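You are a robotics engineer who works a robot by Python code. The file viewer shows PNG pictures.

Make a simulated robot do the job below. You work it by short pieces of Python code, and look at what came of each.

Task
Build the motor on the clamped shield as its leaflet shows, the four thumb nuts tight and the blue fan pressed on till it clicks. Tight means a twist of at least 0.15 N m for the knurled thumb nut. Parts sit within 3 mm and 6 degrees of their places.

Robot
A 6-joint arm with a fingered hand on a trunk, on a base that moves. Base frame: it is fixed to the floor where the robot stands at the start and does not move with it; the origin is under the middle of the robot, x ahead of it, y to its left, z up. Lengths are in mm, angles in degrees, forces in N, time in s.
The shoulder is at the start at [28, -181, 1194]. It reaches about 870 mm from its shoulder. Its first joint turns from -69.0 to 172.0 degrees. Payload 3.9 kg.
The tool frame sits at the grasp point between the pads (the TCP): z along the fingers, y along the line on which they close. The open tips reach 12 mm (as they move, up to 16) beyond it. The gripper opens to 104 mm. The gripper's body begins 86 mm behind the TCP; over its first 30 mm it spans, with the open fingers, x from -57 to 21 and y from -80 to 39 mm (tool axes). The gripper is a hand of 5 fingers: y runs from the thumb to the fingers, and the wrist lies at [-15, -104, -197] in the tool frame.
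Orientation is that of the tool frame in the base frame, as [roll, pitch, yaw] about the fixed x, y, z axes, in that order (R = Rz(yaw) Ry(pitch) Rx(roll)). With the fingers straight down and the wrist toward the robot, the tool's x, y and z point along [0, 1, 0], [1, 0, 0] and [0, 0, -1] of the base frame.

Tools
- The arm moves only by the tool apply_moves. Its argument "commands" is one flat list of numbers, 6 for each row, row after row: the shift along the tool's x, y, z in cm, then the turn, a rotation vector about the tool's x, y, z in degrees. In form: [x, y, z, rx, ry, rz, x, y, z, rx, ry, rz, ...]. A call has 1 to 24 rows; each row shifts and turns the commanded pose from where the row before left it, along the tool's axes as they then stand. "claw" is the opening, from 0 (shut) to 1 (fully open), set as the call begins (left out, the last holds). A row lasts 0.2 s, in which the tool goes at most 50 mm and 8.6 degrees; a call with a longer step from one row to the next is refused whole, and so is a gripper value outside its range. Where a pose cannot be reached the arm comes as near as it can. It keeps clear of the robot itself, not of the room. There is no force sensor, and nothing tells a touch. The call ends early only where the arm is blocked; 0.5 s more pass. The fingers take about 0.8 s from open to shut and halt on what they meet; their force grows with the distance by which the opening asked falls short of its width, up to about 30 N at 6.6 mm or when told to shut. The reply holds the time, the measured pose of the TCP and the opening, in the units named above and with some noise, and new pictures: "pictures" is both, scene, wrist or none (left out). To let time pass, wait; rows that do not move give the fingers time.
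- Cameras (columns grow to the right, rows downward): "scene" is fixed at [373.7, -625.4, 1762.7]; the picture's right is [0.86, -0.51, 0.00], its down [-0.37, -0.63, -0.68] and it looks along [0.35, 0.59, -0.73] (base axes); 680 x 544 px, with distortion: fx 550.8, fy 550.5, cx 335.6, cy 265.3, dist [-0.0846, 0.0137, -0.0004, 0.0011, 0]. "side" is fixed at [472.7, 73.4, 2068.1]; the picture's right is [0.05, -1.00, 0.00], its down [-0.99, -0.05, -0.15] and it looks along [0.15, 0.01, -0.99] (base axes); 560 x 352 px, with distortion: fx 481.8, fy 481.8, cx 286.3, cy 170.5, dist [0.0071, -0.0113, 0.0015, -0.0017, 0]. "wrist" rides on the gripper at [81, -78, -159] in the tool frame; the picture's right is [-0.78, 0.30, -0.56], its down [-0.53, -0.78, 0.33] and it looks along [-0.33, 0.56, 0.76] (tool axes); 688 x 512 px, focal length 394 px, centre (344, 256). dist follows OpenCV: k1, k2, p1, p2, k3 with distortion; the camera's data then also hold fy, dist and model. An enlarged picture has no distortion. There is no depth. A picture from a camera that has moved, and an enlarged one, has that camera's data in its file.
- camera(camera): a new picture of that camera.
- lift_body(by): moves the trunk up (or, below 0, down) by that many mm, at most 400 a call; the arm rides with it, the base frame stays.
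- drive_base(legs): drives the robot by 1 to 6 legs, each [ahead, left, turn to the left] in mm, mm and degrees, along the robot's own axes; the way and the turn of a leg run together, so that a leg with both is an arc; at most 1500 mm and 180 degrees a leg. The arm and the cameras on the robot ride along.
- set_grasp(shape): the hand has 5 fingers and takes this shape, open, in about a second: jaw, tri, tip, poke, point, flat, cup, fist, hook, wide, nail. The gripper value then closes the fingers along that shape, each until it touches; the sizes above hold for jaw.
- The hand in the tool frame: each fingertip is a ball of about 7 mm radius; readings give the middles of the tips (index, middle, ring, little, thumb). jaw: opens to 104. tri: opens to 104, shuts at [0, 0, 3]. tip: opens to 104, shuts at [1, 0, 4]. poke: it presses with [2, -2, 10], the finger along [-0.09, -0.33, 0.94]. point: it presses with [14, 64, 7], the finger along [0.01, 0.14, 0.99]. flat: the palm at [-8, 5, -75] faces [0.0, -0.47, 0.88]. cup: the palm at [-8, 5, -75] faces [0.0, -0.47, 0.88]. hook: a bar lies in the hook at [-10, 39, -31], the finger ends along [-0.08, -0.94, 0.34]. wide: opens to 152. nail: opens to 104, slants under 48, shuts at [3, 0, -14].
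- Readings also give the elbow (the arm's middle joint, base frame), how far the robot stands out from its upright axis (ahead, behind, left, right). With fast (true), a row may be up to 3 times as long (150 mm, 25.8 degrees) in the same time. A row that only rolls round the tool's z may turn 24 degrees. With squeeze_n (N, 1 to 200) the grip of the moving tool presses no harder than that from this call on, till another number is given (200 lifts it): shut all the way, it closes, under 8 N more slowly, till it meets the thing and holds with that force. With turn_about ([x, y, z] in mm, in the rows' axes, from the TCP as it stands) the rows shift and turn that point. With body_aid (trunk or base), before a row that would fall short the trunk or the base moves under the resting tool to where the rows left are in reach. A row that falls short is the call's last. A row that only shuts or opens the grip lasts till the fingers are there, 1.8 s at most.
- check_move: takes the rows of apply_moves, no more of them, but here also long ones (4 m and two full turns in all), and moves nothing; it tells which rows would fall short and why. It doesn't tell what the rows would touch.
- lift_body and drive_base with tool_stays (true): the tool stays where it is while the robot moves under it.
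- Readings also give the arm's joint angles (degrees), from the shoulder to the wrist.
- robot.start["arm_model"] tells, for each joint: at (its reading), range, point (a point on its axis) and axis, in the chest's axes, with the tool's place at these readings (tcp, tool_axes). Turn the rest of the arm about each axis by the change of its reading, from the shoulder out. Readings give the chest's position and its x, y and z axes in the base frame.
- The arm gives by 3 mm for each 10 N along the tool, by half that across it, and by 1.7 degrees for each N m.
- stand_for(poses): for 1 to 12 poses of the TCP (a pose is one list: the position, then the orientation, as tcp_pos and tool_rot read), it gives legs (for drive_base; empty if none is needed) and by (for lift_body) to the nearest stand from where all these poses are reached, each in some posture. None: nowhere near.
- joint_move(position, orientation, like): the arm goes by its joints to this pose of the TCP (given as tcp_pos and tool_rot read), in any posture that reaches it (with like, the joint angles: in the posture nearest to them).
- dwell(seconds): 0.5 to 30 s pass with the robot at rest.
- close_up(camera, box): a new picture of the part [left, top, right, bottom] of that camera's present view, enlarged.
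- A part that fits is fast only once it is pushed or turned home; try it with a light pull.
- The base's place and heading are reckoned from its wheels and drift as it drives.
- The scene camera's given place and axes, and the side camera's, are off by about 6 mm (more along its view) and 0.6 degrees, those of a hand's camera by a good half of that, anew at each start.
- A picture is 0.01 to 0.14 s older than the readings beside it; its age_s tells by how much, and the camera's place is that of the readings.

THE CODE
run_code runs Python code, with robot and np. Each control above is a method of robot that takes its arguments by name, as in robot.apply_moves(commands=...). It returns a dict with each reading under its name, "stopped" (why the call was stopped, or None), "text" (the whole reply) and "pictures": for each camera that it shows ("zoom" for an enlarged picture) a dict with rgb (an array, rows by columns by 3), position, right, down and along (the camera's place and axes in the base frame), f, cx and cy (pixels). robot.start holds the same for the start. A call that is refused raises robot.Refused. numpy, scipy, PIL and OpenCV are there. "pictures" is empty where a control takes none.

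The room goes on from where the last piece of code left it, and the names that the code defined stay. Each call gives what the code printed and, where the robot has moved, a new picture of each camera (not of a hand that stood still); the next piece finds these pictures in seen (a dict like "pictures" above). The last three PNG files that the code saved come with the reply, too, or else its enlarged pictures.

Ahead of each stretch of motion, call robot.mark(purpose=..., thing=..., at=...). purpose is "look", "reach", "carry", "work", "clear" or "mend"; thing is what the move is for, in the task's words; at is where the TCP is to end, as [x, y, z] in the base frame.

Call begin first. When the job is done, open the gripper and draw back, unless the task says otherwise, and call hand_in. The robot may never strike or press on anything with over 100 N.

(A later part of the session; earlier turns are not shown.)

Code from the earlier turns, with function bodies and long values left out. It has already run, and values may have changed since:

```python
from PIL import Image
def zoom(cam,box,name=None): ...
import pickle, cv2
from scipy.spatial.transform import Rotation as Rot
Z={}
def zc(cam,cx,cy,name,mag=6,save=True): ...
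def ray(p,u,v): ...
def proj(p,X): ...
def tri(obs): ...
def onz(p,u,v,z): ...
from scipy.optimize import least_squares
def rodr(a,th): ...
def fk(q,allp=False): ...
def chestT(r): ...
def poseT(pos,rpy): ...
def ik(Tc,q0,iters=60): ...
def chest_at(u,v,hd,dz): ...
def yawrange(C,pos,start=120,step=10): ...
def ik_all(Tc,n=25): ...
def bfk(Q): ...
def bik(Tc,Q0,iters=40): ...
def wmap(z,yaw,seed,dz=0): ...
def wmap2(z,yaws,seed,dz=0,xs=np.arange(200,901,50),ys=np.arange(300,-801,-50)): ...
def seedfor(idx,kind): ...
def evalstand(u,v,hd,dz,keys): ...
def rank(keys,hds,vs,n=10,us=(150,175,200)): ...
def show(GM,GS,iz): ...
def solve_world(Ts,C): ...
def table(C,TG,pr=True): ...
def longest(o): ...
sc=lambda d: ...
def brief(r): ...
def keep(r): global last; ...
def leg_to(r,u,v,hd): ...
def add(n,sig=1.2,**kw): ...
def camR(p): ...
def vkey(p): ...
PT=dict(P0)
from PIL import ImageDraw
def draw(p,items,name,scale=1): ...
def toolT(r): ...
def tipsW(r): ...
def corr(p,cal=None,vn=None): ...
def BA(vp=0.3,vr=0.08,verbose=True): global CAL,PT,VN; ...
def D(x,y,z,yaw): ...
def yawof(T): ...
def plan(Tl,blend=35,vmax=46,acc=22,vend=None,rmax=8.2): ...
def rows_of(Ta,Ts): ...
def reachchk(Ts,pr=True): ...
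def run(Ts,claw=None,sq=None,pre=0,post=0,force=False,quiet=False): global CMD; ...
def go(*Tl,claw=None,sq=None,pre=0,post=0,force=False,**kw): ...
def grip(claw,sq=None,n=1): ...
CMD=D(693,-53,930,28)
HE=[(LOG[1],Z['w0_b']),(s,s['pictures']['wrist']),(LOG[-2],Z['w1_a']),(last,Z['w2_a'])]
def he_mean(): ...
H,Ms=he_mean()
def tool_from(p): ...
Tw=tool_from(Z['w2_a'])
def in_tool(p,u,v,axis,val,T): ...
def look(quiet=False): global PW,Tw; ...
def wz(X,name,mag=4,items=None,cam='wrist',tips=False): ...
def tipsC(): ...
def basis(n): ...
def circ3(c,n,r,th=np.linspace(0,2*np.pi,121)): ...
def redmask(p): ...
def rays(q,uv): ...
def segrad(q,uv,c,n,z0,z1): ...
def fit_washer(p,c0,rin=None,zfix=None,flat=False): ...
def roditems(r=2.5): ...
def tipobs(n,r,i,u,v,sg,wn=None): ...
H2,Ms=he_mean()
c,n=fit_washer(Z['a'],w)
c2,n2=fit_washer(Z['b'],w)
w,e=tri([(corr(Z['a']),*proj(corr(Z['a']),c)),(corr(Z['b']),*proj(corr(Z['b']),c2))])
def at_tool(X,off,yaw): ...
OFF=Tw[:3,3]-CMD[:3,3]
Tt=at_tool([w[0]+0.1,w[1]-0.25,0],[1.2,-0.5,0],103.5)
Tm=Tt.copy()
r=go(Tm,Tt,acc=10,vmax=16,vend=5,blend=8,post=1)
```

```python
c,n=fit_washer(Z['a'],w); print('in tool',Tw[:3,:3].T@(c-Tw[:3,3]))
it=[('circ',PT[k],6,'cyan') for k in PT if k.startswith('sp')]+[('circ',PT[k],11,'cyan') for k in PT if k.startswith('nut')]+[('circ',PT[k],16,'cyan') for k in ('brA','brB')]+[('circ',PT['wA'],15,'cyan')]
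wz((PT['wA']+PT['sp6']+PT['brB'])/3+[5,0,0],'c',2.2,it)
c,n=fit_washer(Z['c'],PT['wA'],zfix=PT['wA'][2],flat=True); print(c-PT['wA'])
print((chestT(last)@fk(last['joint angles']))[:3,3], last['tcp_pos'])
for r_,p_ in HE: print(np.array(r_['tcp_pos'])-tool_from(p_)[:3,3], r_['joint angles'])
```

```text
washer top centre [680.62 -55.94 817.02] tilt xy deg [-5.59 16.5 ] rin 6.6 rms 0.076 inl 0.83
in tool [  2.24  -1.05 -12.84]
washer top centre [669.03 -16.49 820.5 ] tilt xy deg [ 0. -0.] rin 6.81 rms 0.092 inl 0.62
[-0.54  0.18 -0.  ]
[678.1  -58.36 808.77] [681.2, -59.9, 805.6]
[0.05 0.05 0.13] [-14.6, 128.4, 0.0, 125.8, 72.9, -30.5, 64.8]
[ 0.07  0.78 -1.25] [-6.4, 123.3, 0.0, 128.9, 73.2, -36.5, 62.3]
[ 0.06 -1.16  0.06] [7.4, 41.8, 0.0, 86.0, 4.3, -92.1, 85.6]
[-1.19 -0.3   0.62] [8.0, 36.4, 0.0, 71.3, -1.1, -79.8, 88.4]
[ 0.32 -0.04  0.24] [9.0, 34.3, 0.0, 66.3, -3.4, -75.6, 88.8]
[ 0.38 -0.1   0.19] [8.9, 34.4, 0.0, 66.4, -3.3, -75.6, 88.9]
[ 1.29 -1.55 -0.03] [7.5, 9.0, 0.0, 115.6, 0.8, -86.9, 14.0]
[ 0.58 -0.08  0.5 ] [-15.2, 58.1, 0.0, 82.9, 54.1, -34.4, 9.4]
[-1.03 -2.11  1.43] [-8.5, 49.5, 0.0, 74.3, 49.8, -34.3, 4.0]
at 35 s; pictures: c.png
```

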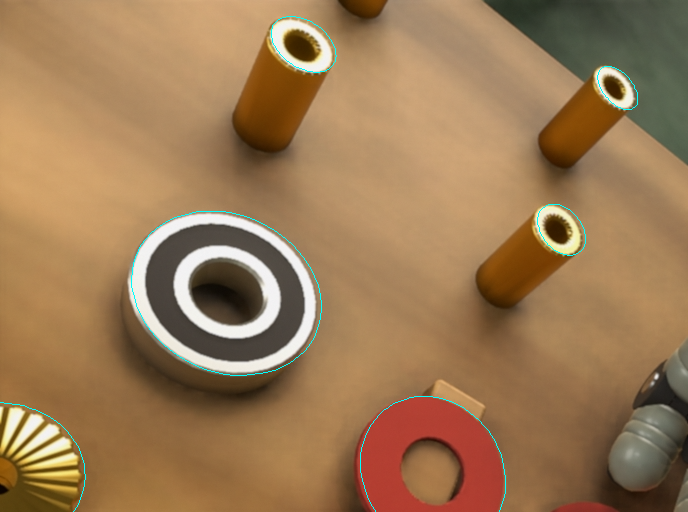

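```python
def rel(dx=0,dy=0,dz=0,dyaw=0):
    T=CMD.copy(); T[:3,3]+=[dx,dy,dz]; T[:3,:3]=Rot.from_euler('z',dyaw,degrees=True).as_matrix()@T[:3,:3]; return T
r=run([rel(-0.6,0.6,-1.5)],post=1); look(); print(r['fingertips'])
r=grip(0,5); look()
wz(w,'a',4.5,tips=True); c,n=fit_washer(Z['a'],w); print('in tool',Tw[:3,:3].T@(c-Tw[:3,3]),Tw[:3,:3].T@n)
```

```text
rows 2 margin (np.float64(59.46028200995495), array([682., -59., 804.]), 104, array([ -7.,  49.,   0.,  72.,  50., -35.,   2.])) sv 49 jump 2.0
t 35.7 pos [682.6, -58.0, 805.0] rot [179.8, -0.2, 103.7] w 42.3 dev [1.  0.6 0.5]
    ["joints allow a turn about the tool's z of: [120.0, -40.0]"]
   cam-TCP [682.6  -58.99 804.88] [179.81  -0.06 103.58] off [ 1.   -0.38  0.38]
[[0.7, 27.6, -14.8], [-9.1, -4.5, -47.0], [-24.0, -7.1, -54.5], [-37.5, -7.6, -60.6], [1.6, -28.7, -15.4]]
t 37.7 pos [680.8, -58.8, 806.4] rot [179.7, -0.2, 103.7] w 24.6 dev [-0.8 -0.2  1.9]
    ["joints allow a turn about the tool's z of: [120.0, -40.0]"]
   tips [[3.1, 13.9, -14.3], [-9.1, -3.5, -51.6], [1.5, -25.8, -14.7]]
   cam-TCP [681.06 -58.99 805.57] [179.67  -0.13 103.6 ] off [-0.54 -0.37  1.07]
washer top centre [674.09 -57.48 817.95] tilt xy deg [-5.47 15.26] rin 6.63 rms 0.075 inl 0.77
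in tool [  3.13  -6.34 -12.4 ] [ 0.27 -0.02 -0.96]
at 38 s; pictures: scene, wrist, side, a.png
```

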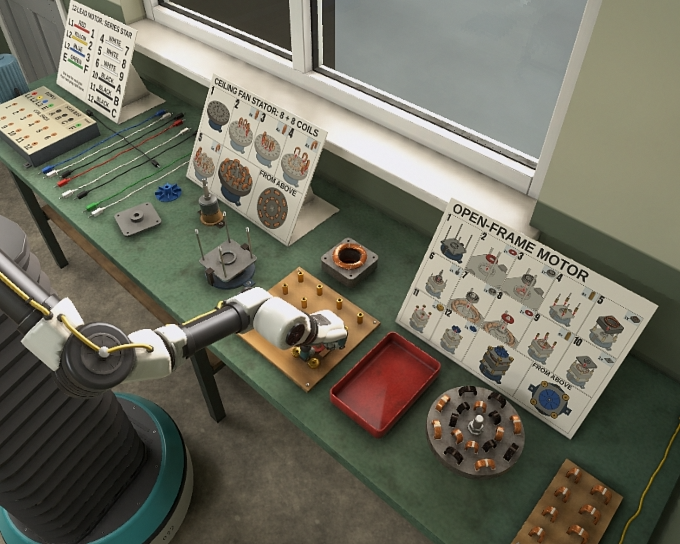

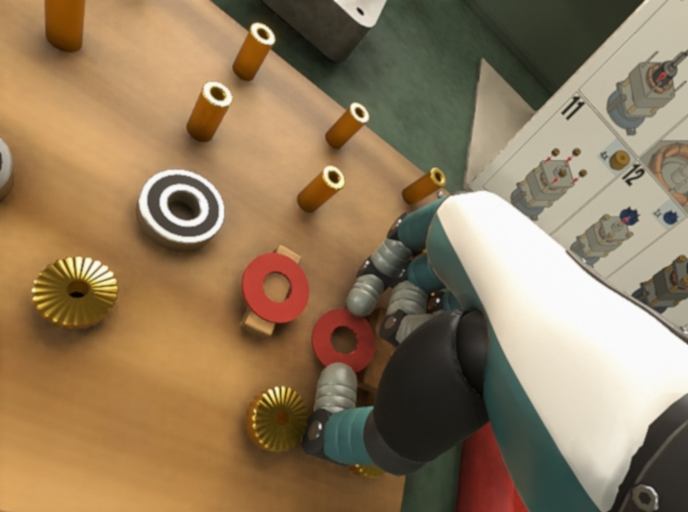

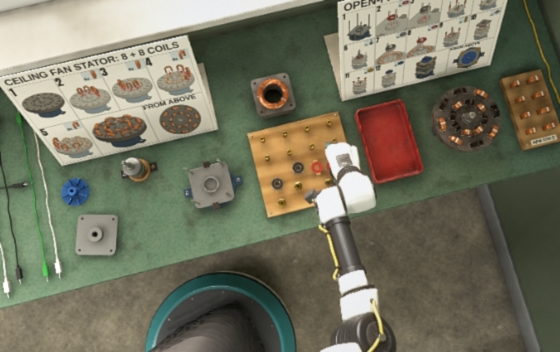

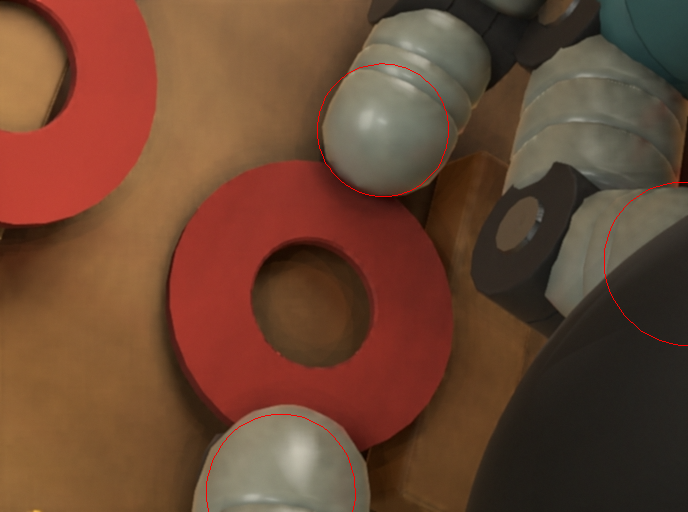

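```python
robot.mark(purpose='carry',thing='red washer',at=[float(PT['seat'][0]),float(PT['seat'][1]),845])
r=go(rel(0,0,32),acc=6,vmax=8); look(); print(r['fingertips'])
def toolX(X): return Tw[:3,:3].T@(np.array(X)-Tw[:3,3])
def worldX(x): return Tw[:3,:3]@np.array(x,float)+Tw[:3,3]
wz(worldX([3,-4,-12]),'a',4.5,tips=True); c,n=fit_washer(Z['a'],worldX([3,-4,-12])); print('in tool',toolX(c),Tw[:3,:3].T@n)
wz(Tw[:3,3],'b',6,cam='scene');
```

```text
rows 5 margin (np.float64(54.32916871736997), array([682., -59., 836.]), 104, array([-12.,  54.,   0.,  79.,  50., -35.,  10.])) sv 49 jump 1.9
t 39.1 pos [681.7, -57.9, 837.2] rot [179.8, -0.2, 103.7] w 23.8 dev [0.1 0.7 0.7]
    ["joints allow a turn about the tool's z of: [130.0, -50.0]"]
   cam-TCP [680.46 -57.92 835.79] [179.67  -0.19 103.56] off [-1.14  0.7  -0.71]
[[3.1, 13.9, -14.3], [-9.0, -3.2, -56.9], [-24.8, -4.1, -64.1], [-35.7, -5.6, -69.4], [1.8, -24.5, -15.3]]
washer top centre [674.63 -56.7  846.73] tilt xy deg [-1.18  8.35] rin 6.87 rms 0.065 inl 0.83
in tool [  2.59  -5.32 -10.97] [ 0.15  0.02 -0.99]
at 39 s; pictures: scene, wrist, side, a.png, b.png
```

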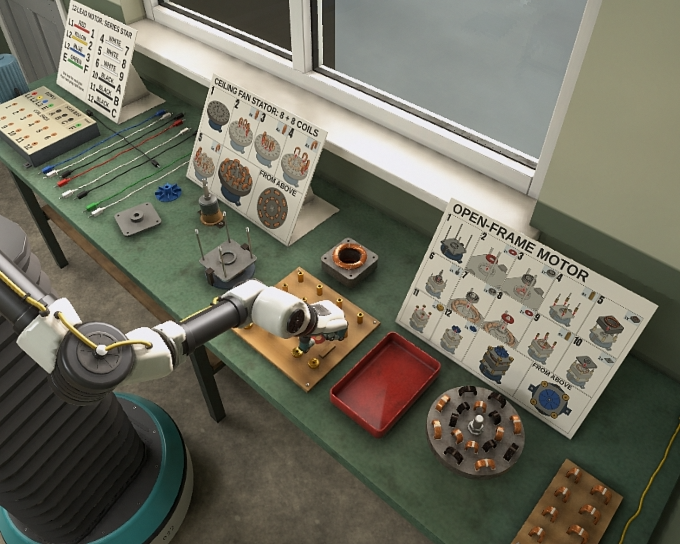

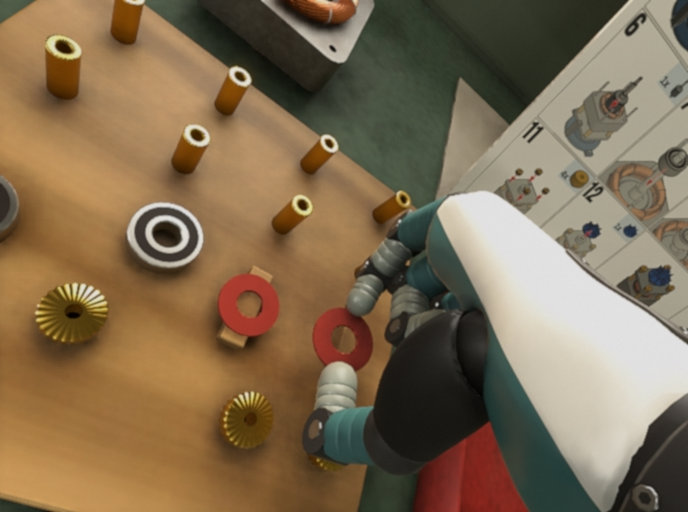

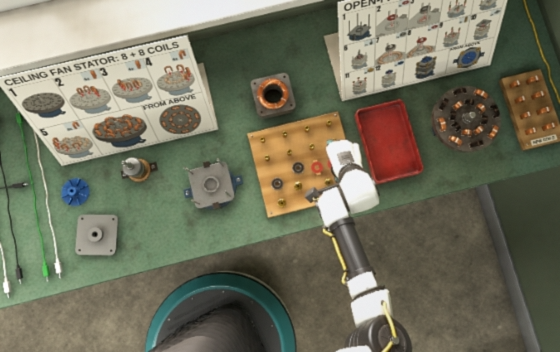

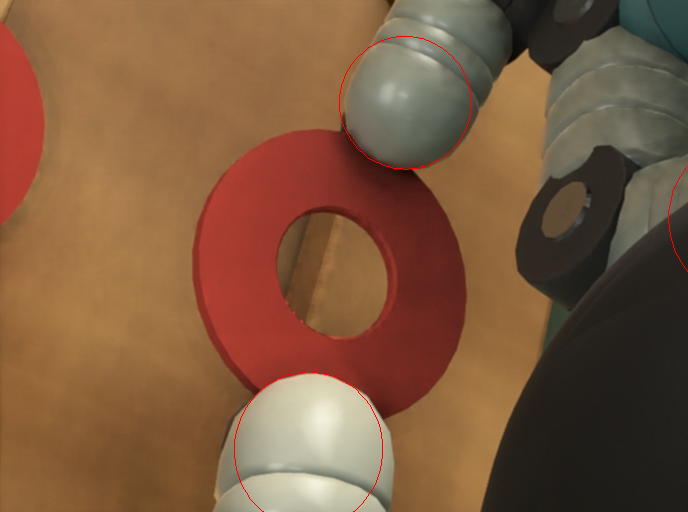

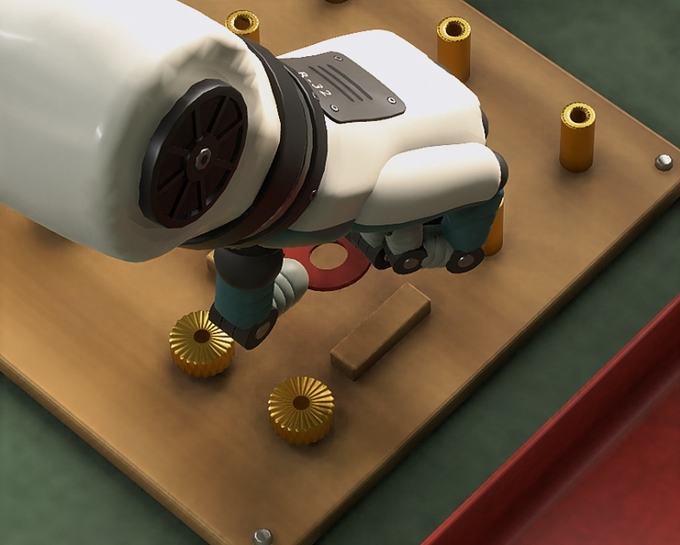

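```python
def rods_tool(alpha,c=(2.6,-5.3),ztop=-99):
    out=[]
    for k in range(4):
        a=np.radians(alpha+90*k); xy=np.array(c)+56.57*np.array([np.cos(a),np.sin(a)]); out.append(xy)
    return out
it=[]
for xy in rods_tool(45):
    for z in (-99,-75,-50,-25): it.append(('circ',worldX([*xy,z]),2.5,'red' if z==-99 else 'yellow'))
    it.append(('line',[worldX([*xy,-99]),worldX([*xy,-10])],'yellow'))
for z,col in ((-75,'cyan'),):
    it.append(('line',[worldX(x) for x in ([24,41,z],[-58,41,z],[-58,-50,z],[24,-50,z],[24,41,z])],col))
p=wz(worldX([-15,-10,-75]),'a',6,it,cam='side'); draw(p,it,'a.png',2)
p=wz(worldX([-15,-10,-60]),'b',6,it,cam='scene'); draw(p,it,'b.png',2)
```

```text
at 39 s; pictures: a.png, b.png
```

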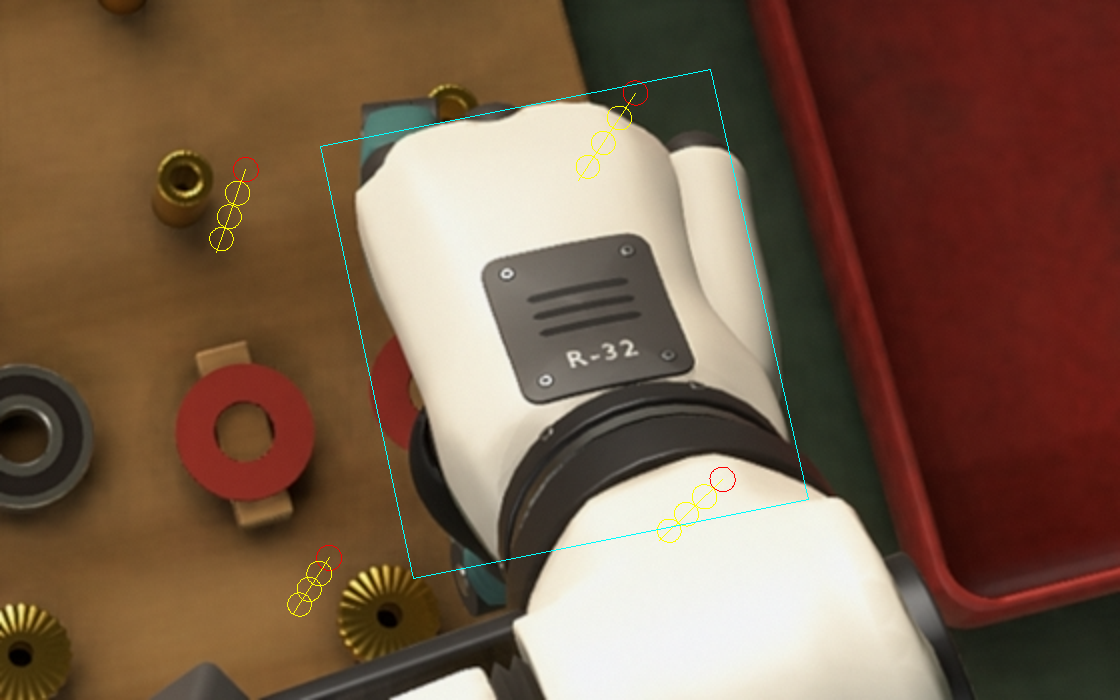

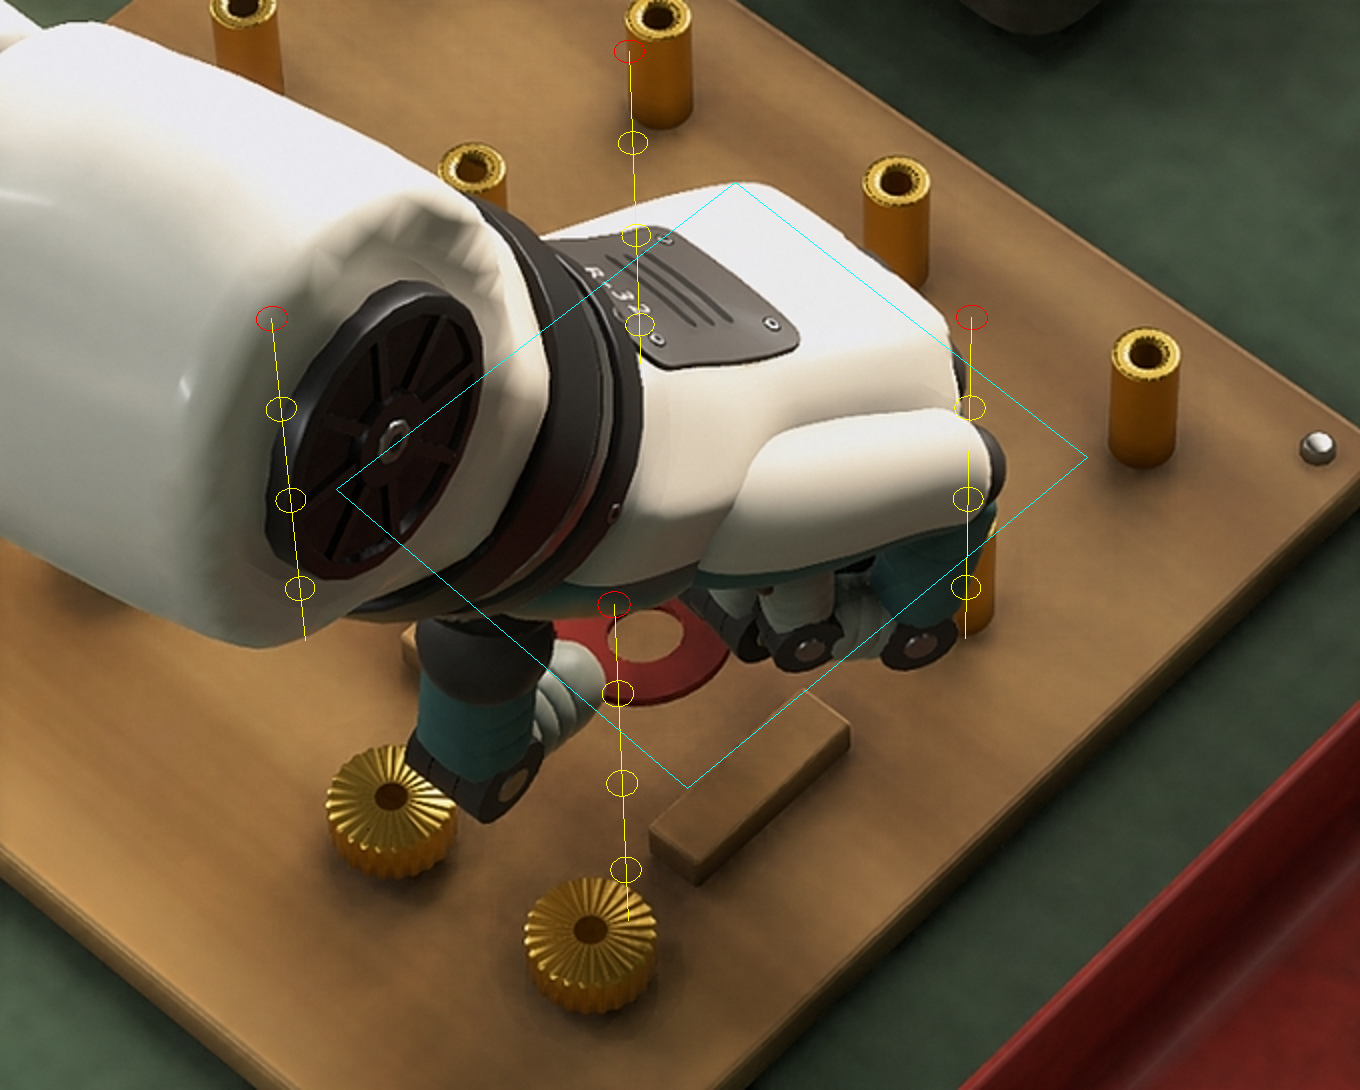

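```python
pa,pb=Z['a'],Z['b']
for nm,(ua,va),(ub,vb) in [('screwFL',(506,273),(667,238)),('screwFR',(627,250),(772,323)),('screwBR',(668,355),(657,339)),('ring screw',(696,385),(616,513)),('little cap',(697,140),(995,462))]:
    X,e=tri([(corr(pa),ua/2,va/2),(corr(pb),ub/2,vb/2)]); print(nm,toolX(X),np.round(e,1))
for uv in [(357,198),(372,160),(410,130),(470,110),(500,104),(560,101),(600,104),(640,118),(668,150),(675,138),(700,130),(725,140),(745,170),(760,270),(778,370),(412,450),(430,510)]:
    print(uv,in_tool(pa,uv[0]/2,uv[1]/2,2,-78,Tw).round(1))
for uv in [(520,612),(570,616),(620,612),(660,603),(696,585),(780,580),(870,555),(990,520)]:
    print(uv,[in_tool(pb,uv[0]/2,uv[1]/2,0,x,Tw).round(0) for x in (-45,-52,-57)])
print('little PIP',in_tool(pb,918/2,645/2,0,-54,Tw),'DIP',in_tool(pb,812/2,650/2,0,-50,Tw))
```

```text
screwFL [  -1.38    1.22 -117.21] [0.2 0.2]
screwFR [ -25.65    0.94 -117.43] [0.1 0.1]
screwBR [ -25.71  -23.7  -135.83] [0.1 0.1]
ring screw [ -31.99  -32.08 -108.6 ] [5.7 5.7]
little cap [-50.96  26.2  -80.97] [0.2 0.2]
(357, 198) [ 19.3  28.4 -78. ]
(372, 160) [ 14.6  35.5 -78. ]
(410, 130) [  5.7  40.1 -78. ]
(470, 110) [ -7.3  41.8 -78. ]
(500, 104) [-13.5  41.8 -78. ]
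(560, 101) [-25.7  40.  -78. ]
(600, 104) [-33.6  37.8 -78. ]
(640, 118) [-41.   33.3 -78. ]
(668, 150) [-45.2  25.7 -78. ]
(675, 138) [-47.1  27.9 -78. ]
(700, 130) [-52.5  28.5 -78. ]
(725, 140) [-57.1  25.4 -78. ]
(745, 170) [-59.7  18.5 -78. ]
(760, 270) [-58.1  -2.3 -78. ]
(778, 370) [-57.2 -23.2 -78. ]
(412, 450) [ 19.2 -24.6 -78. ]
(430, 510) [ 18.2 -37.4 -78. ]
(520, 612) [array([ -45.,  -71., -130.]), array([ -52.,  -77., -143.]), array([ -57.,  -81., -152.])]
(570, 616) [array([ -45.,  -61., -119.]), array([ -52.,  -67., -132.]), array([ -57.,  -71., -141.])]
(620, 612) [array([ -45.,  -51., -110.]), array([ -52.,  -57., -123.]), array([ -57.,  -62., -133.])]
(660, 603) [array([ -45.,  -43., -104.]), array([ -52.,  -49., -117.]), array([ -57.,  -53., -127.])]
(696, 585) [array([ -45.,  -35., -101.]), array([ -52.,  -41., -115.]), array([ -57.,  -46., -124.])]
(780, 580) [array([-45., -17., -85.]), array([-52., -23., -98.]), array([ -57.,  -28., -108.])]
(870, 555) [array([-45.,   4., -72.]), array([-52.,  -3., -85.]), array([-57.,  -8., -95.])]
(990, 520) [array([-45.,  32., -54.]), array([-52.,  24., -68.]), array([-57.,  19., -78.])]
little PIP [-54.     5.83 -53.64] DIP [-50.   -14.53 -68.64]
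at 39 s; pictures: none, as the robot has not moved
```

```python
def pose_for(X,off,yaw,th=0,ph=0):
    """tool point off at world X; th: upper hand leans to tool +x, ph: upper hand leans to tool -y"""
    R=D(0,0,0,yaw)[:3,:3]@Rot.from_rotvec(np.radians([-ph,-th,0])).as_matrix()
    T=np.eye(4); T[:3,:3]=R; T[:3,3]=np.array(X,float)-R@np.array(off,float); return T
T=pose_for([0,0,0],[0,0,0],90,4,2.5); print('up vector in upright tool axes',D(0,0,0,90)[:3,:3].T@(T[:3,:3]@[0,0,-1]))
SE=PT['seat']; woff=np.array([2.6,-5.3,-11])
T1=pose_for([SE[0],SE[1],962],woff,90.5,4,2.5)
Ts=plan([CMD,rel(0,5,35),pose_for([640,150,975],woff,95,2,1),T1],blend=(25,60),vmax=40,acc=16); reachchk(Ts)
r=run(Ts); look(); print(r['fingertips'])
wz(worldX(woff),'a',4.5,tips=True); c,n=fit_washer(Z['a'],worldX(woff)); print('in tool',toolX(c),Tw[:3,:3].T@n)
it=roditems()+[('circ',PT['seat'],16.5,'cyan'),('circ',PT['seat'],20.5,'cyan')]
wz(PT['seat'],'b',4,it);
```

```text
up vector in upright tool axes [ 0.07 -0.04 -1.  ]
rows 12 margin (np.float64(22.76477175974153), array([616., 249., 951.]), 90, array([  9.,  -0.,   0., 109., -21., -83.,  23.])) sv 48 jump 10.9
rows 12 margin (np.float64(22.76477175974153), array([616., 249., 951.]), 90, array([  9.,  -0.,   0., 109., -21., -83.,  23.])) sv 48 jump 10.9
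t 42.8 pos [617.8, 250.2, 951.1] rot [177.6, 3.8, 90.2] w 23.9 dev [ 1.5  1.2 -0.3]
    ["joints allow a turn about the tool's z of: [80.0, -120.0]"]
   cam-TCP [616.98 248.85 952.08] [177.7    4.03  90.21] off [ 0.69 -0.12  0.63]
[[3.1, 13.9, -14.3], [-9.0, -3.2, -56.9], [-24.8, -4.1, -64.1], [-35.7, -5.6, -69.4], [0.9, -24.9, -14.9]]
washer top centre [610.98 251.75 962.48] tilt xy deg [-0.72 12.39] rin 6.91 rms 0.066 inl 0.8
in tool [  2.18  -5.56 -10.81] [ 0.14  0.03 -0.99]
at 43 s; pictures: scene, wrist, side, a.png, b.png
```

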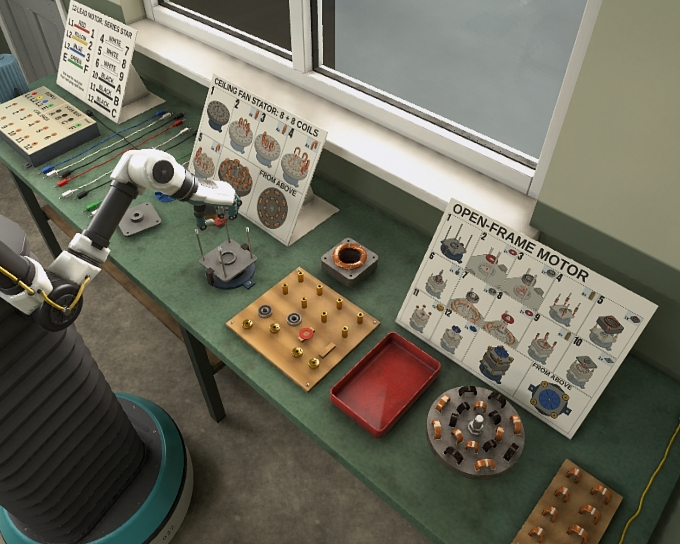

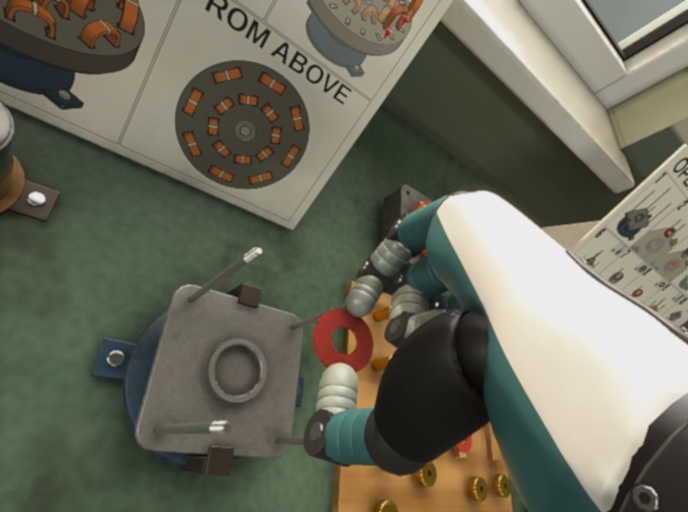

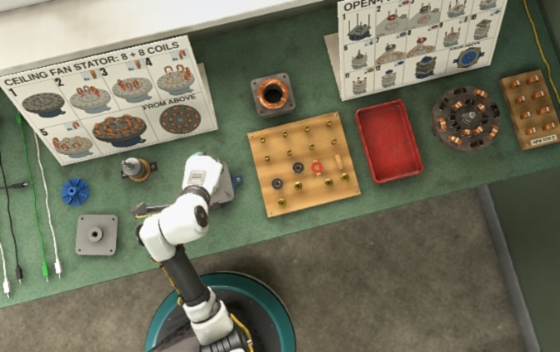

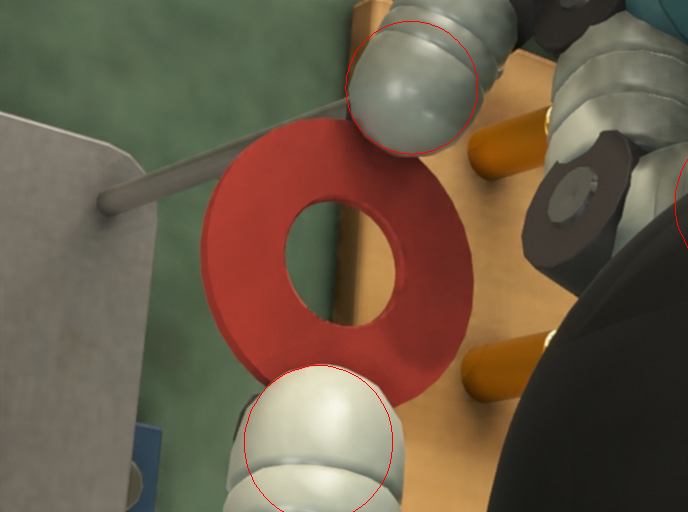

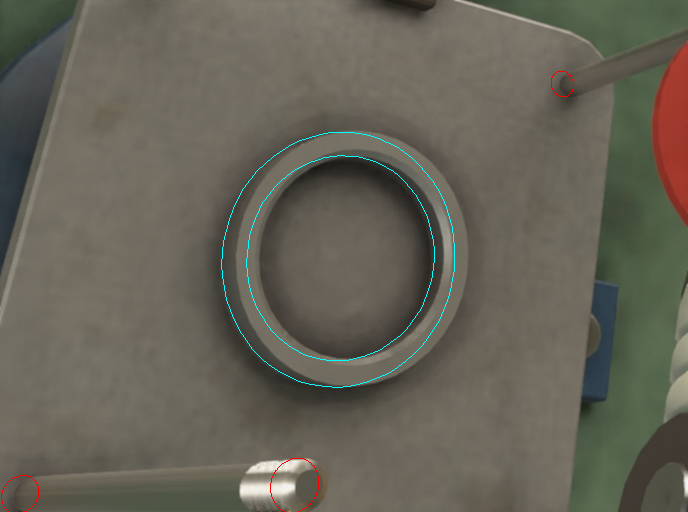

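```python
print(Z['b']['position'],np.round(Z['b']['along'],4).tolist(),Z['b']['age_s'])
print(seen['wrist']['position'],np.round(seen['wrist']['along'],4).tolist())
look(); print(PW['position'],np.round(PW['along'],4).tolist())
wz(PT['seat'],'b2',4,it); print(Z['b2']['position'],np.round(Z['b2']['along'],4).tolist())
```

```text
[ 531.8  340.7 1102.1] [0.5877, -0.3831, -0.7127] 0.022
[ 531.8  340.7 1102.1] [0.5877, -0.3831, -0.7127]
   cam-TCP [616.98 248.85 952.08] [177.7    4.03  90.21] off [ 0.69 -0.12  0.63]
[ 531.8  340.7 1102.1] [0.5877, -0.3831, -0.7127]
[ 531.8  340.7 1102.1] [0.5877, -0.3831, -0.7127]
at 43 s; pictures: b2.png
```

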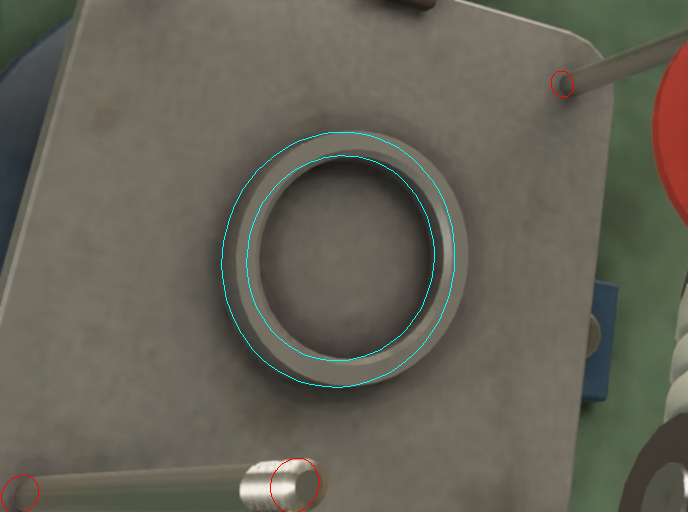

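```python
SCR=np.array([[-1.38,1.22,-117.21],[-25.65,0.94,-117.43],[-25.71,-23.7,-135.83]])
it2=[('ball',worldX(x),2,'red') for x in SCR]
wz(worldX(SCR[1]),'a',6,it2,cam='side'); wz(worldX([-20,-10,-60]),'b',6,it2+[('circ',PT['rod%dt'%i],2.5,'cyan') for i in range(1,5)],cam='scene')
it=roditems()+[('circ',PT['seat'],16.5,'cyan'),('circ',PT['seat'],20.5,'cyan')]+[('circ',PT[k],11,'cyan') for k in PT if k.startswith('nut')]+[('circ',PT[k],6,'cyan') for k in PT if k.startswith('sp')]
zc('wrist',330,380,'c',2,save=False); draw(Z['c'],it,'c.png',2)
```

```text
at 43 s; pictures: a.png, b.png, c.png
```

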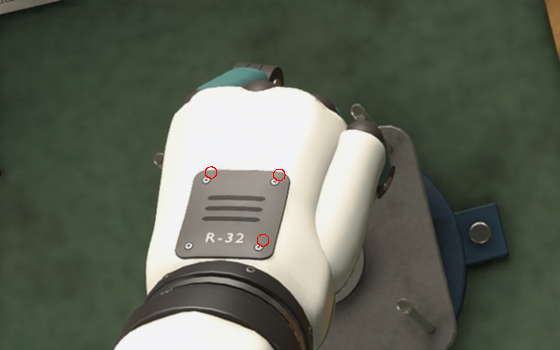

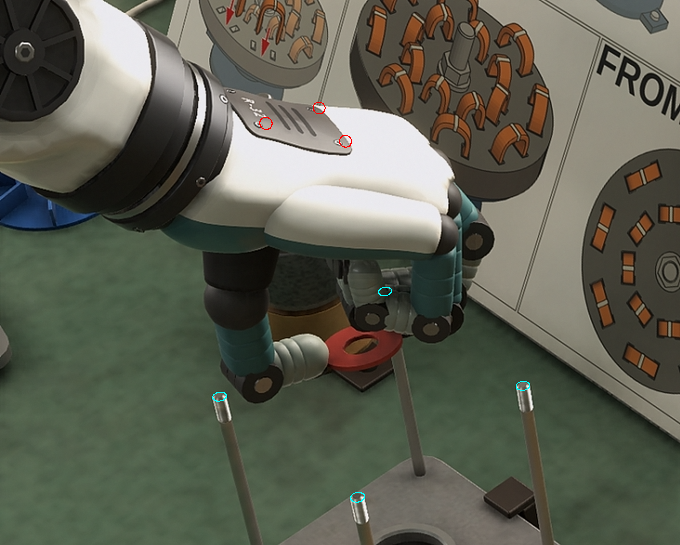

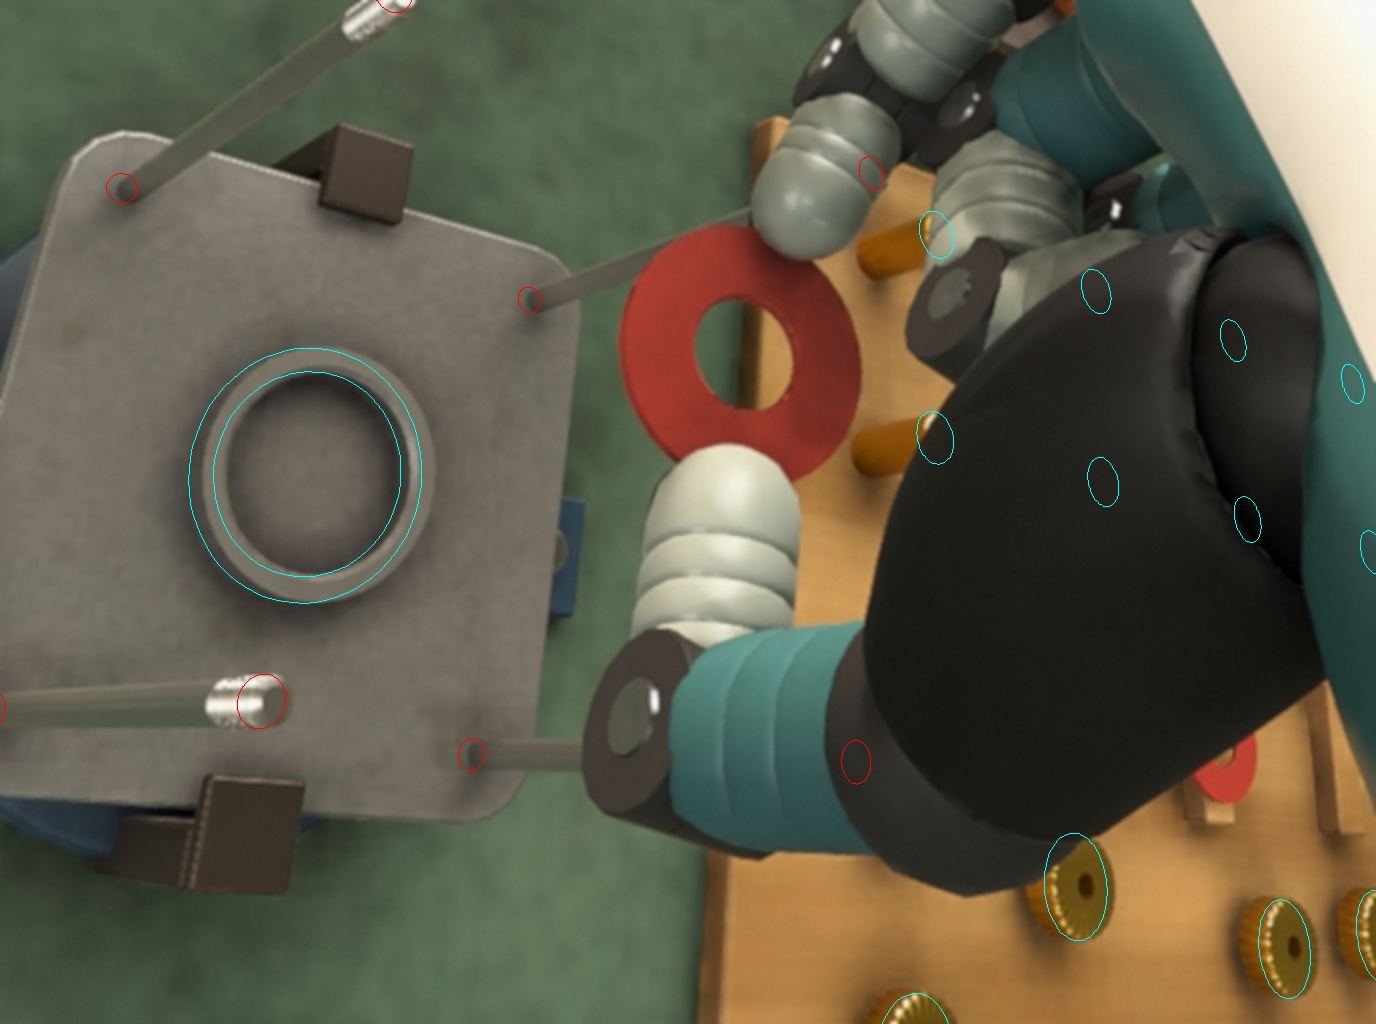

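```python
def prim_pts(pr,cam,G):
    """points and tangents of a primitive, moved by the rigid G"""
    R,t=G[:3,:3],G[:3,3]; k=pr[0]
    if k=='circ':
        c,r=np.array(pr[1],float),pr[2]; a0,a1=pr[3] if len(pr)>3 and pr[3] is not None else (0,360)
        n=max(int(r*np.radians(a1-a0)/0.8),12); th=np.radians(a0+(a1-a0)*(np.arange(n)+.5)/n)
        P=c+r*np.c_[np.cos(th),np.sin(th),0*th]; Tn=np.c_[-np.sin(th),np.cos(th),0*th]
    elif k=='arc':   # near ('n') or far ('f') half of a circle, as seen from the camera
        c,r,side=np.array(pr[1],float),pr[2],pr[3]; o=R.T@(cam-t)-c; az=np.arctan2(o[1],o[0])+(0 if side=='n' else np.pi); hw=np.radians(pr[4] if len(pr)>4 else 85)
        n=max(int(r*2*hw/0.8),10); th=az+hw*np.linspace(-1,1,n)
        P=c+r*np.c_[np.cos(th),np.sin(th),0*th]; Tn=np.c_[-np.sin(th),np.cos(th),0*th]
    elif k=='cyl':
        xy,r,z0,z1=np.array(pr[1],float)[:2],pr[2],pr[3],pr[4]; o=(R.T@(cam-t))[:2]-xy; d=np.linalg.norm(o); az=np.arctan2(o[1],o[0]); da=np.arccos(min(r/d,1))
        zs=np.linspace(z0,z1,max(int(abs(z1-z0)/(pr[5] if len(pr)>5 else 1.5)),4)); P=np.concatenate([np.c_[np.tile(xy+r*np.array([np.cos(az+sg*da),np.sin(az+sg*da)]),(len(zs),1)),zs] for sg in (1,-1)]); Tn=np.tile([0,0,1.],(len(P),1))
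    elif k=='seg':
        a,b=np.array(pr[1],float),np.array(pr[2],float); n=max(int(np.linalg.norm(b-a)/1.5),4); P=a+np.linspace(0,1,n)[:,None]*(b-a); Tn=np.tile((b-a)/np.linalg.norm(b-a),(n,1))
    return P@R.T+t,Tn@R.T
def grads(p,sig=1.2):
    key='_g%.1f'%sig
    if key not in p:
        im=np.log(p['rgb'].astype(np.float32)+25); im=cv2.GaussianBlur(im,(0,0),sig)
        p[key]=(cv2.Sobel(im,cv2.CV_32F,1,0,ksize=3)/8,cv2.Sobel(im,cv2.CV_32F,0,1,ksize=3)/8)
    return p[key]
def edge_at(p,uv,nr,sig=1.2):
    gx_,gy_=grads(p,sig); sh=uv.shape[:-1]; u=(uv[...,0]-0.5).astype(np.float32).reshape(-1,sh[-1]); v=(uv[...,1]-0.5).astype(np.float32).reshape(-1,sh[-1])
    a=cv2.remap(gx_,u,v,cv2.INTER_LINEAR,borderValue=0).reshape(sh+(3,)); b=cv2.remap(gy_,u,v,cv2.INTER_LINEAR,borderValue=0).reshape(sh+(3,))
    gn=np.linalg.norm(a*nr[...,0:1]+b*nr[...,1:2],axis=-1); gt=np.linalg.norm(-a*nr[...,1:2]+b*nr[...,0:1],axis=-1)
    return np.maximum(gn-1.0*gt,0)
def rigid(x,c):
    G=np.eye(4); G[:3,:3]=Rot.from_rotvec(np.radians(x[3:6])).as_matrix(); G[:3,3]=c+x[:3]-G[:3,:3]@c; return G
def track(pics,prims,c,sig=(3,3,1.2,.25,.25,.25),search=3.5,x0=None,name=None,base=None,minE=0.006,pr=True,scale=1):
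    """rigid fit of the primitives (in the frame base) to the edges in the pictures; returns the 4x4 that moves them"""
    base=np.eye(4) if base is None else base
    c=np.array(c,float); sig=np.array(sig,float); x=np.zeros(6) if x0 is None else np.array(x0,float); qs=[corr(p,None,{}) for p in pics]
    def sample(q,x):
        G=rigid(x,c)@base; L=[prim_pts(a,q['position'],G) for a in prims]; P=np.concatenate([l[0] for l in L]); Tn=np.concatenate([l[1] for l in L]); ids=np.concatenate([[i]*len(l[0]) for i,l in enumerate(L)])
        uv=proj(q,P); tv=proj(q,P+0.1*Tn)-uv; tv/=np.linalg.norm(tv,axis=1,keepdims=True)+1e-12
        return P,uv,np.c_[-tv[:,1],tv[:,0]],ids
    if search>0:
        q=qs[0]; best=(-1,None); dv=c-q['position']; dv/=np.linalg.norm(dv)
        S=[sample(q,x) for q in qs]; st=np.arange(-search,search+.01,0.25); off=np.array([[a,b,0] for a in st for b in st]); tot=np.zeros(len(off))
        for p,q,(P,uv,nr,ids) in zip(pics,qs,S):
            E=edge_at(p,proj(q,P[None]+off[:,None]),nr[None],1.6); tot+=np.sqrt(np.minimum(E,0.05)).sum(1)
        x[:3]+=off[np.argmax(tot)]
    for rmm in (0.9,0.6,0.45,0.35,0.35):
        data=[]
        for p,q in zip(pics,qs):
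            P,uv,nr,ids=sample(q,x); ppm=q['f']/((P-q['position'])@q['along']); Hh,Ww=p['rgb'].shape[:2]
            ins=(uv[:,0]>6)&(uv[:,0]<Ww-6)&(uv[:,1]>6)&(uv[:,1]<Hh-6)
            if not ins.any(): data.append(None); continue
            rp=max(rmm*np.median(ppm),2.5); ts=np.linspace(-rp,rp,25); E=edge_at(p,uv[:,None]+ts[None,:,None]*nr[:,None],nr[:,None])
            j=E.argmax(1); ok=ins&(j>0)&(j<24)&(E.max(1)>minE); j=np.clip(j,1,23); i=np.arange(len(j)); a,b,d=E[i,j-1],E[i,j],E[i,j+1]
            t=ts[j]+(ts[1]-ts[0])*np.clip(0.5*(a-d)/np.minimum(a-2*b+d,-1e-9),-.5,.5)
            P0_=(P-rigid(x,c)[:3,3])@rigid(x,c)[:3,:3]
            data.append((q,P0_[ok],(uv+t[:,None]*nr)[ok],nr[ok],np.minimum(b[ok]/0.03,1)**.5,ids[ok],ppm[ok],ins.sum()))
        def res(x,mm=False):
            G=rigid(x,c); out=[]
            for d in data:
                if d is None: continue
                q,P,tg,nr,wt,ids,ppm,_=d; e=((proj(q,P@G[:3,:3].T+G[:3,3])-tg)*nr).sum(1); out.append(e/ppm if mm else e*wt/2.0)
            return np.concatenate(out)
        def fun(x):
            e=res(x); return np.r_[np.sign(e)*np.sqrt(0.36*np.log1p(e*e/0.36)),x/sig]
        sol=least_squares(fun,x); x=sol.x
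    e=res(x,True); sd=np.sqrt(np.diag(np.linalg.inv(sol.jac.T@sol.jac))); nin=sum(d[7] for d in data if d is not None)
    if pr: print('   fit',x,'sd',sd,'pts',(np.abs(e)<0.2).sum(),'/',nin,'mad',np.median(np.abs(e)).round(3))
    if name:
        for k,(p,q) in enumerate(zip(pics,qs)):
            im=Image.fromarray(p['rgb']); im=im.resize((im.width*scale,im.height*scale),Image.BICUBIC); d=ImageDraw.Draw(im); P,uv,nr,ids=sample(q,x)
            for a in uv*scale: d.ellipse([a[0]-1.2,a[1]-1.2,a[0]+.2,a[1]+.2],fill='cyan')
            im.save(name+('' if k==0 else str(k))+'.png')
    return rigid(x,c)@base
def tp(G,X): return G[:3,:3]@np.array(X,float)+G[:3,3]
# ideal jig
JC=np.mean([PT['rod%db'%i][:2] for i in range(1,5)],0); JA=np.mean([np.degrees(np.arctan2(*(PT['rod%db'%i][:2]-JC)[::-1]))-(45-90*(i-1)) if i<4 else np.degrees(np.arctan2(*(PT['rod4b'][:2]-JC)[::-1]))-135 for i in range(1,5)]); print(JC,JA,PT['seat'])
def jigmodel():
    global RODS,JIG,ZP,ZR
    ZP=PT['rod1b'][2]; ZR=PT['rod1t'][2]
    RODS=[JC+56.569*np.array([np.cos(np.radians(JA+45-90*i)),np.sin(np.radians(JA+45-90*i))]) for i in range(4)]
    JIG=[('cyl',r_,2.5,ZP+4,ZR-12) for r_ in RODS]+[('circ',[*r_,ZR],1.5) for r_ in RODS]
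jigmodel()
SEAT=[('arc',[*JC,PT['seat'][2]],20.7,'f',100),('arc',[*JC,PT['seat'][2]],17.2,'n',80)]
zc('wrist',235,345,'c',2.3,save=False)
G=track([Z['c']],JIG+SEAT,[*JC,870],name='c',scale=2); print(tp(G,PT['seat'])-PT['seat'])
```

```text
[610.68 252.27] 16.489223910885467 [610.49 252.27 846.75]
   fit [ 0.59 -1.41  1.19 -0.29 -0.08  0.1 ] sd [0.07 0.08 0.21 0.07 0.07 0.06] pts 304 / 630 mad 0.117
[ 0.62 -1.53  1.19]
at 43 s; pictures: c.png
```

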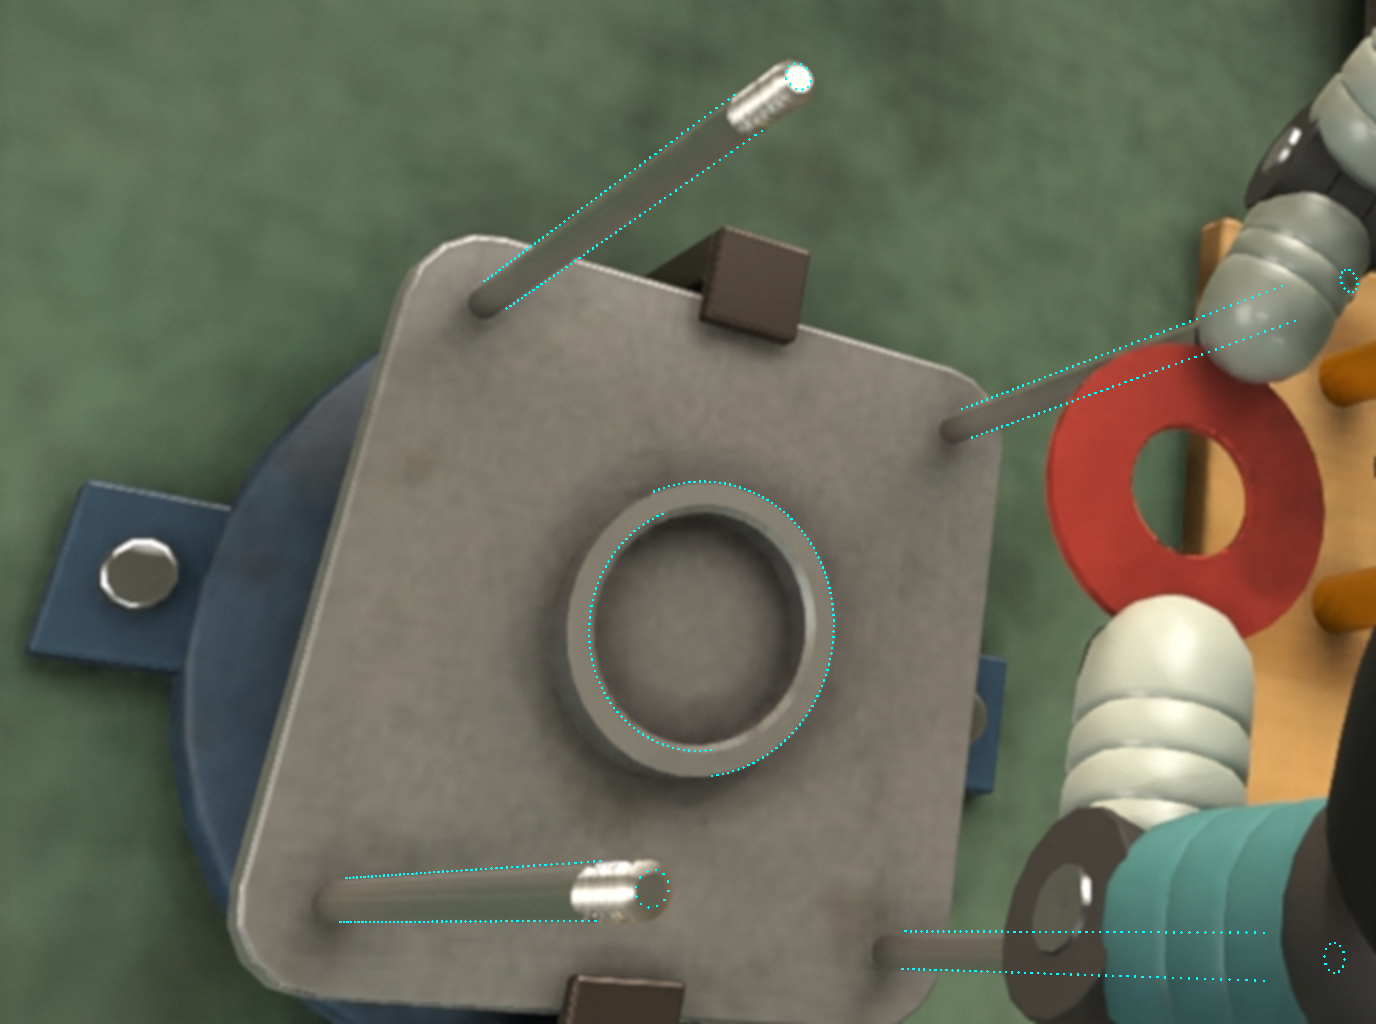

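```python
def jigfit(prims,cen,mag=2.3,name='c',scale=1,**kw):
    p=wz(cen,'c',mag); return track([p],prims,[*JC,cen[2]],name=name,scale=scale,**kw)
JIG=[('cyl',r_,2.35,ZP+4,ZR-12) for r_ in RODS]+[('circ',[*r_,ZR],1.45) for r_ in RODS]
SEAT=[('arc',[*JC,PT['seat'][2]],20.6,'f',100),('arc',[*JC,PT['seat'][2]],17.2,'n',80)]
woff=np.array([2.3,-5.5,-10.9])
d=tp(G,PT['seat'])-worldX(woff); print(d)
r=go(rel(0.5*d[0],0.5*d[1],-(962.5-870)),vmax=25,acc=12,vend=6); look()
G=jigfit(JIG+SEAT,np.array([*JC,865]),2.0)
wz(worldX(woff),'a',4.5); c,n=fit_washer(Z['a'],worldX(woff)); print('in tool',toolX(c),Tw[:3,:3].T@n,'seat-washer',tp(G,PT['seat'])-worldX(woff))
for i in range(4): print('rod top in tool',toolX(tp(G,[*RODS[i],ZR])))
wz(worldX([-20,0,-50]),'b',6,cam='scene');
```

```text
[   0.08   -1.13 -114.63]
rows 7 margin (np.float64(23.38906452636745), array([616., 249., 944.]), 90, array([  8.,   0.,   0., 109., -20., -82.,  23.])) sv 91 jump 3.9
t 44.7 pos [616.0, 248.0, 858.6] rot [177.6, 3.8, 90.2] w 23.9 dev [-0.3 -0.4 -0.3]
    ["joints allow a turn about the tool's z of: [120.0, -140.0]"]
   cam-TCP [615.19 249.25 857.63] [177.73   3.84  90.21] off [-1.13  0.84 -1.32]
   fit [-0.24  0.1   0.96 -0.32 -0.42  0.09] sd [0.09 0.1  0.22 0.09 0.06 0.06] pts 198 / 530 mad 0.119
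washer top centre [609.2  252.14 868.07] tilt xy deg [-0.61 11.98] rin 6.88 rms 0.063 inl 0.76
in tool [  2.21  -5.56 -10.84] [ 0.14  0.03 -0.99] seat-washer [  1.13   0.03 -20.42]
rod top in tool [ 47.56  25.21 -84.98]
rod top in tool [-29.06  47.56 -79.55]
rod top in tool [-51.53 -29.21 -80.65]
rod top in tool [ 25.09 -51.56 -86.09]
at 45 s; pictures: scene, wrist, side, c.png, a.png, b.png
```

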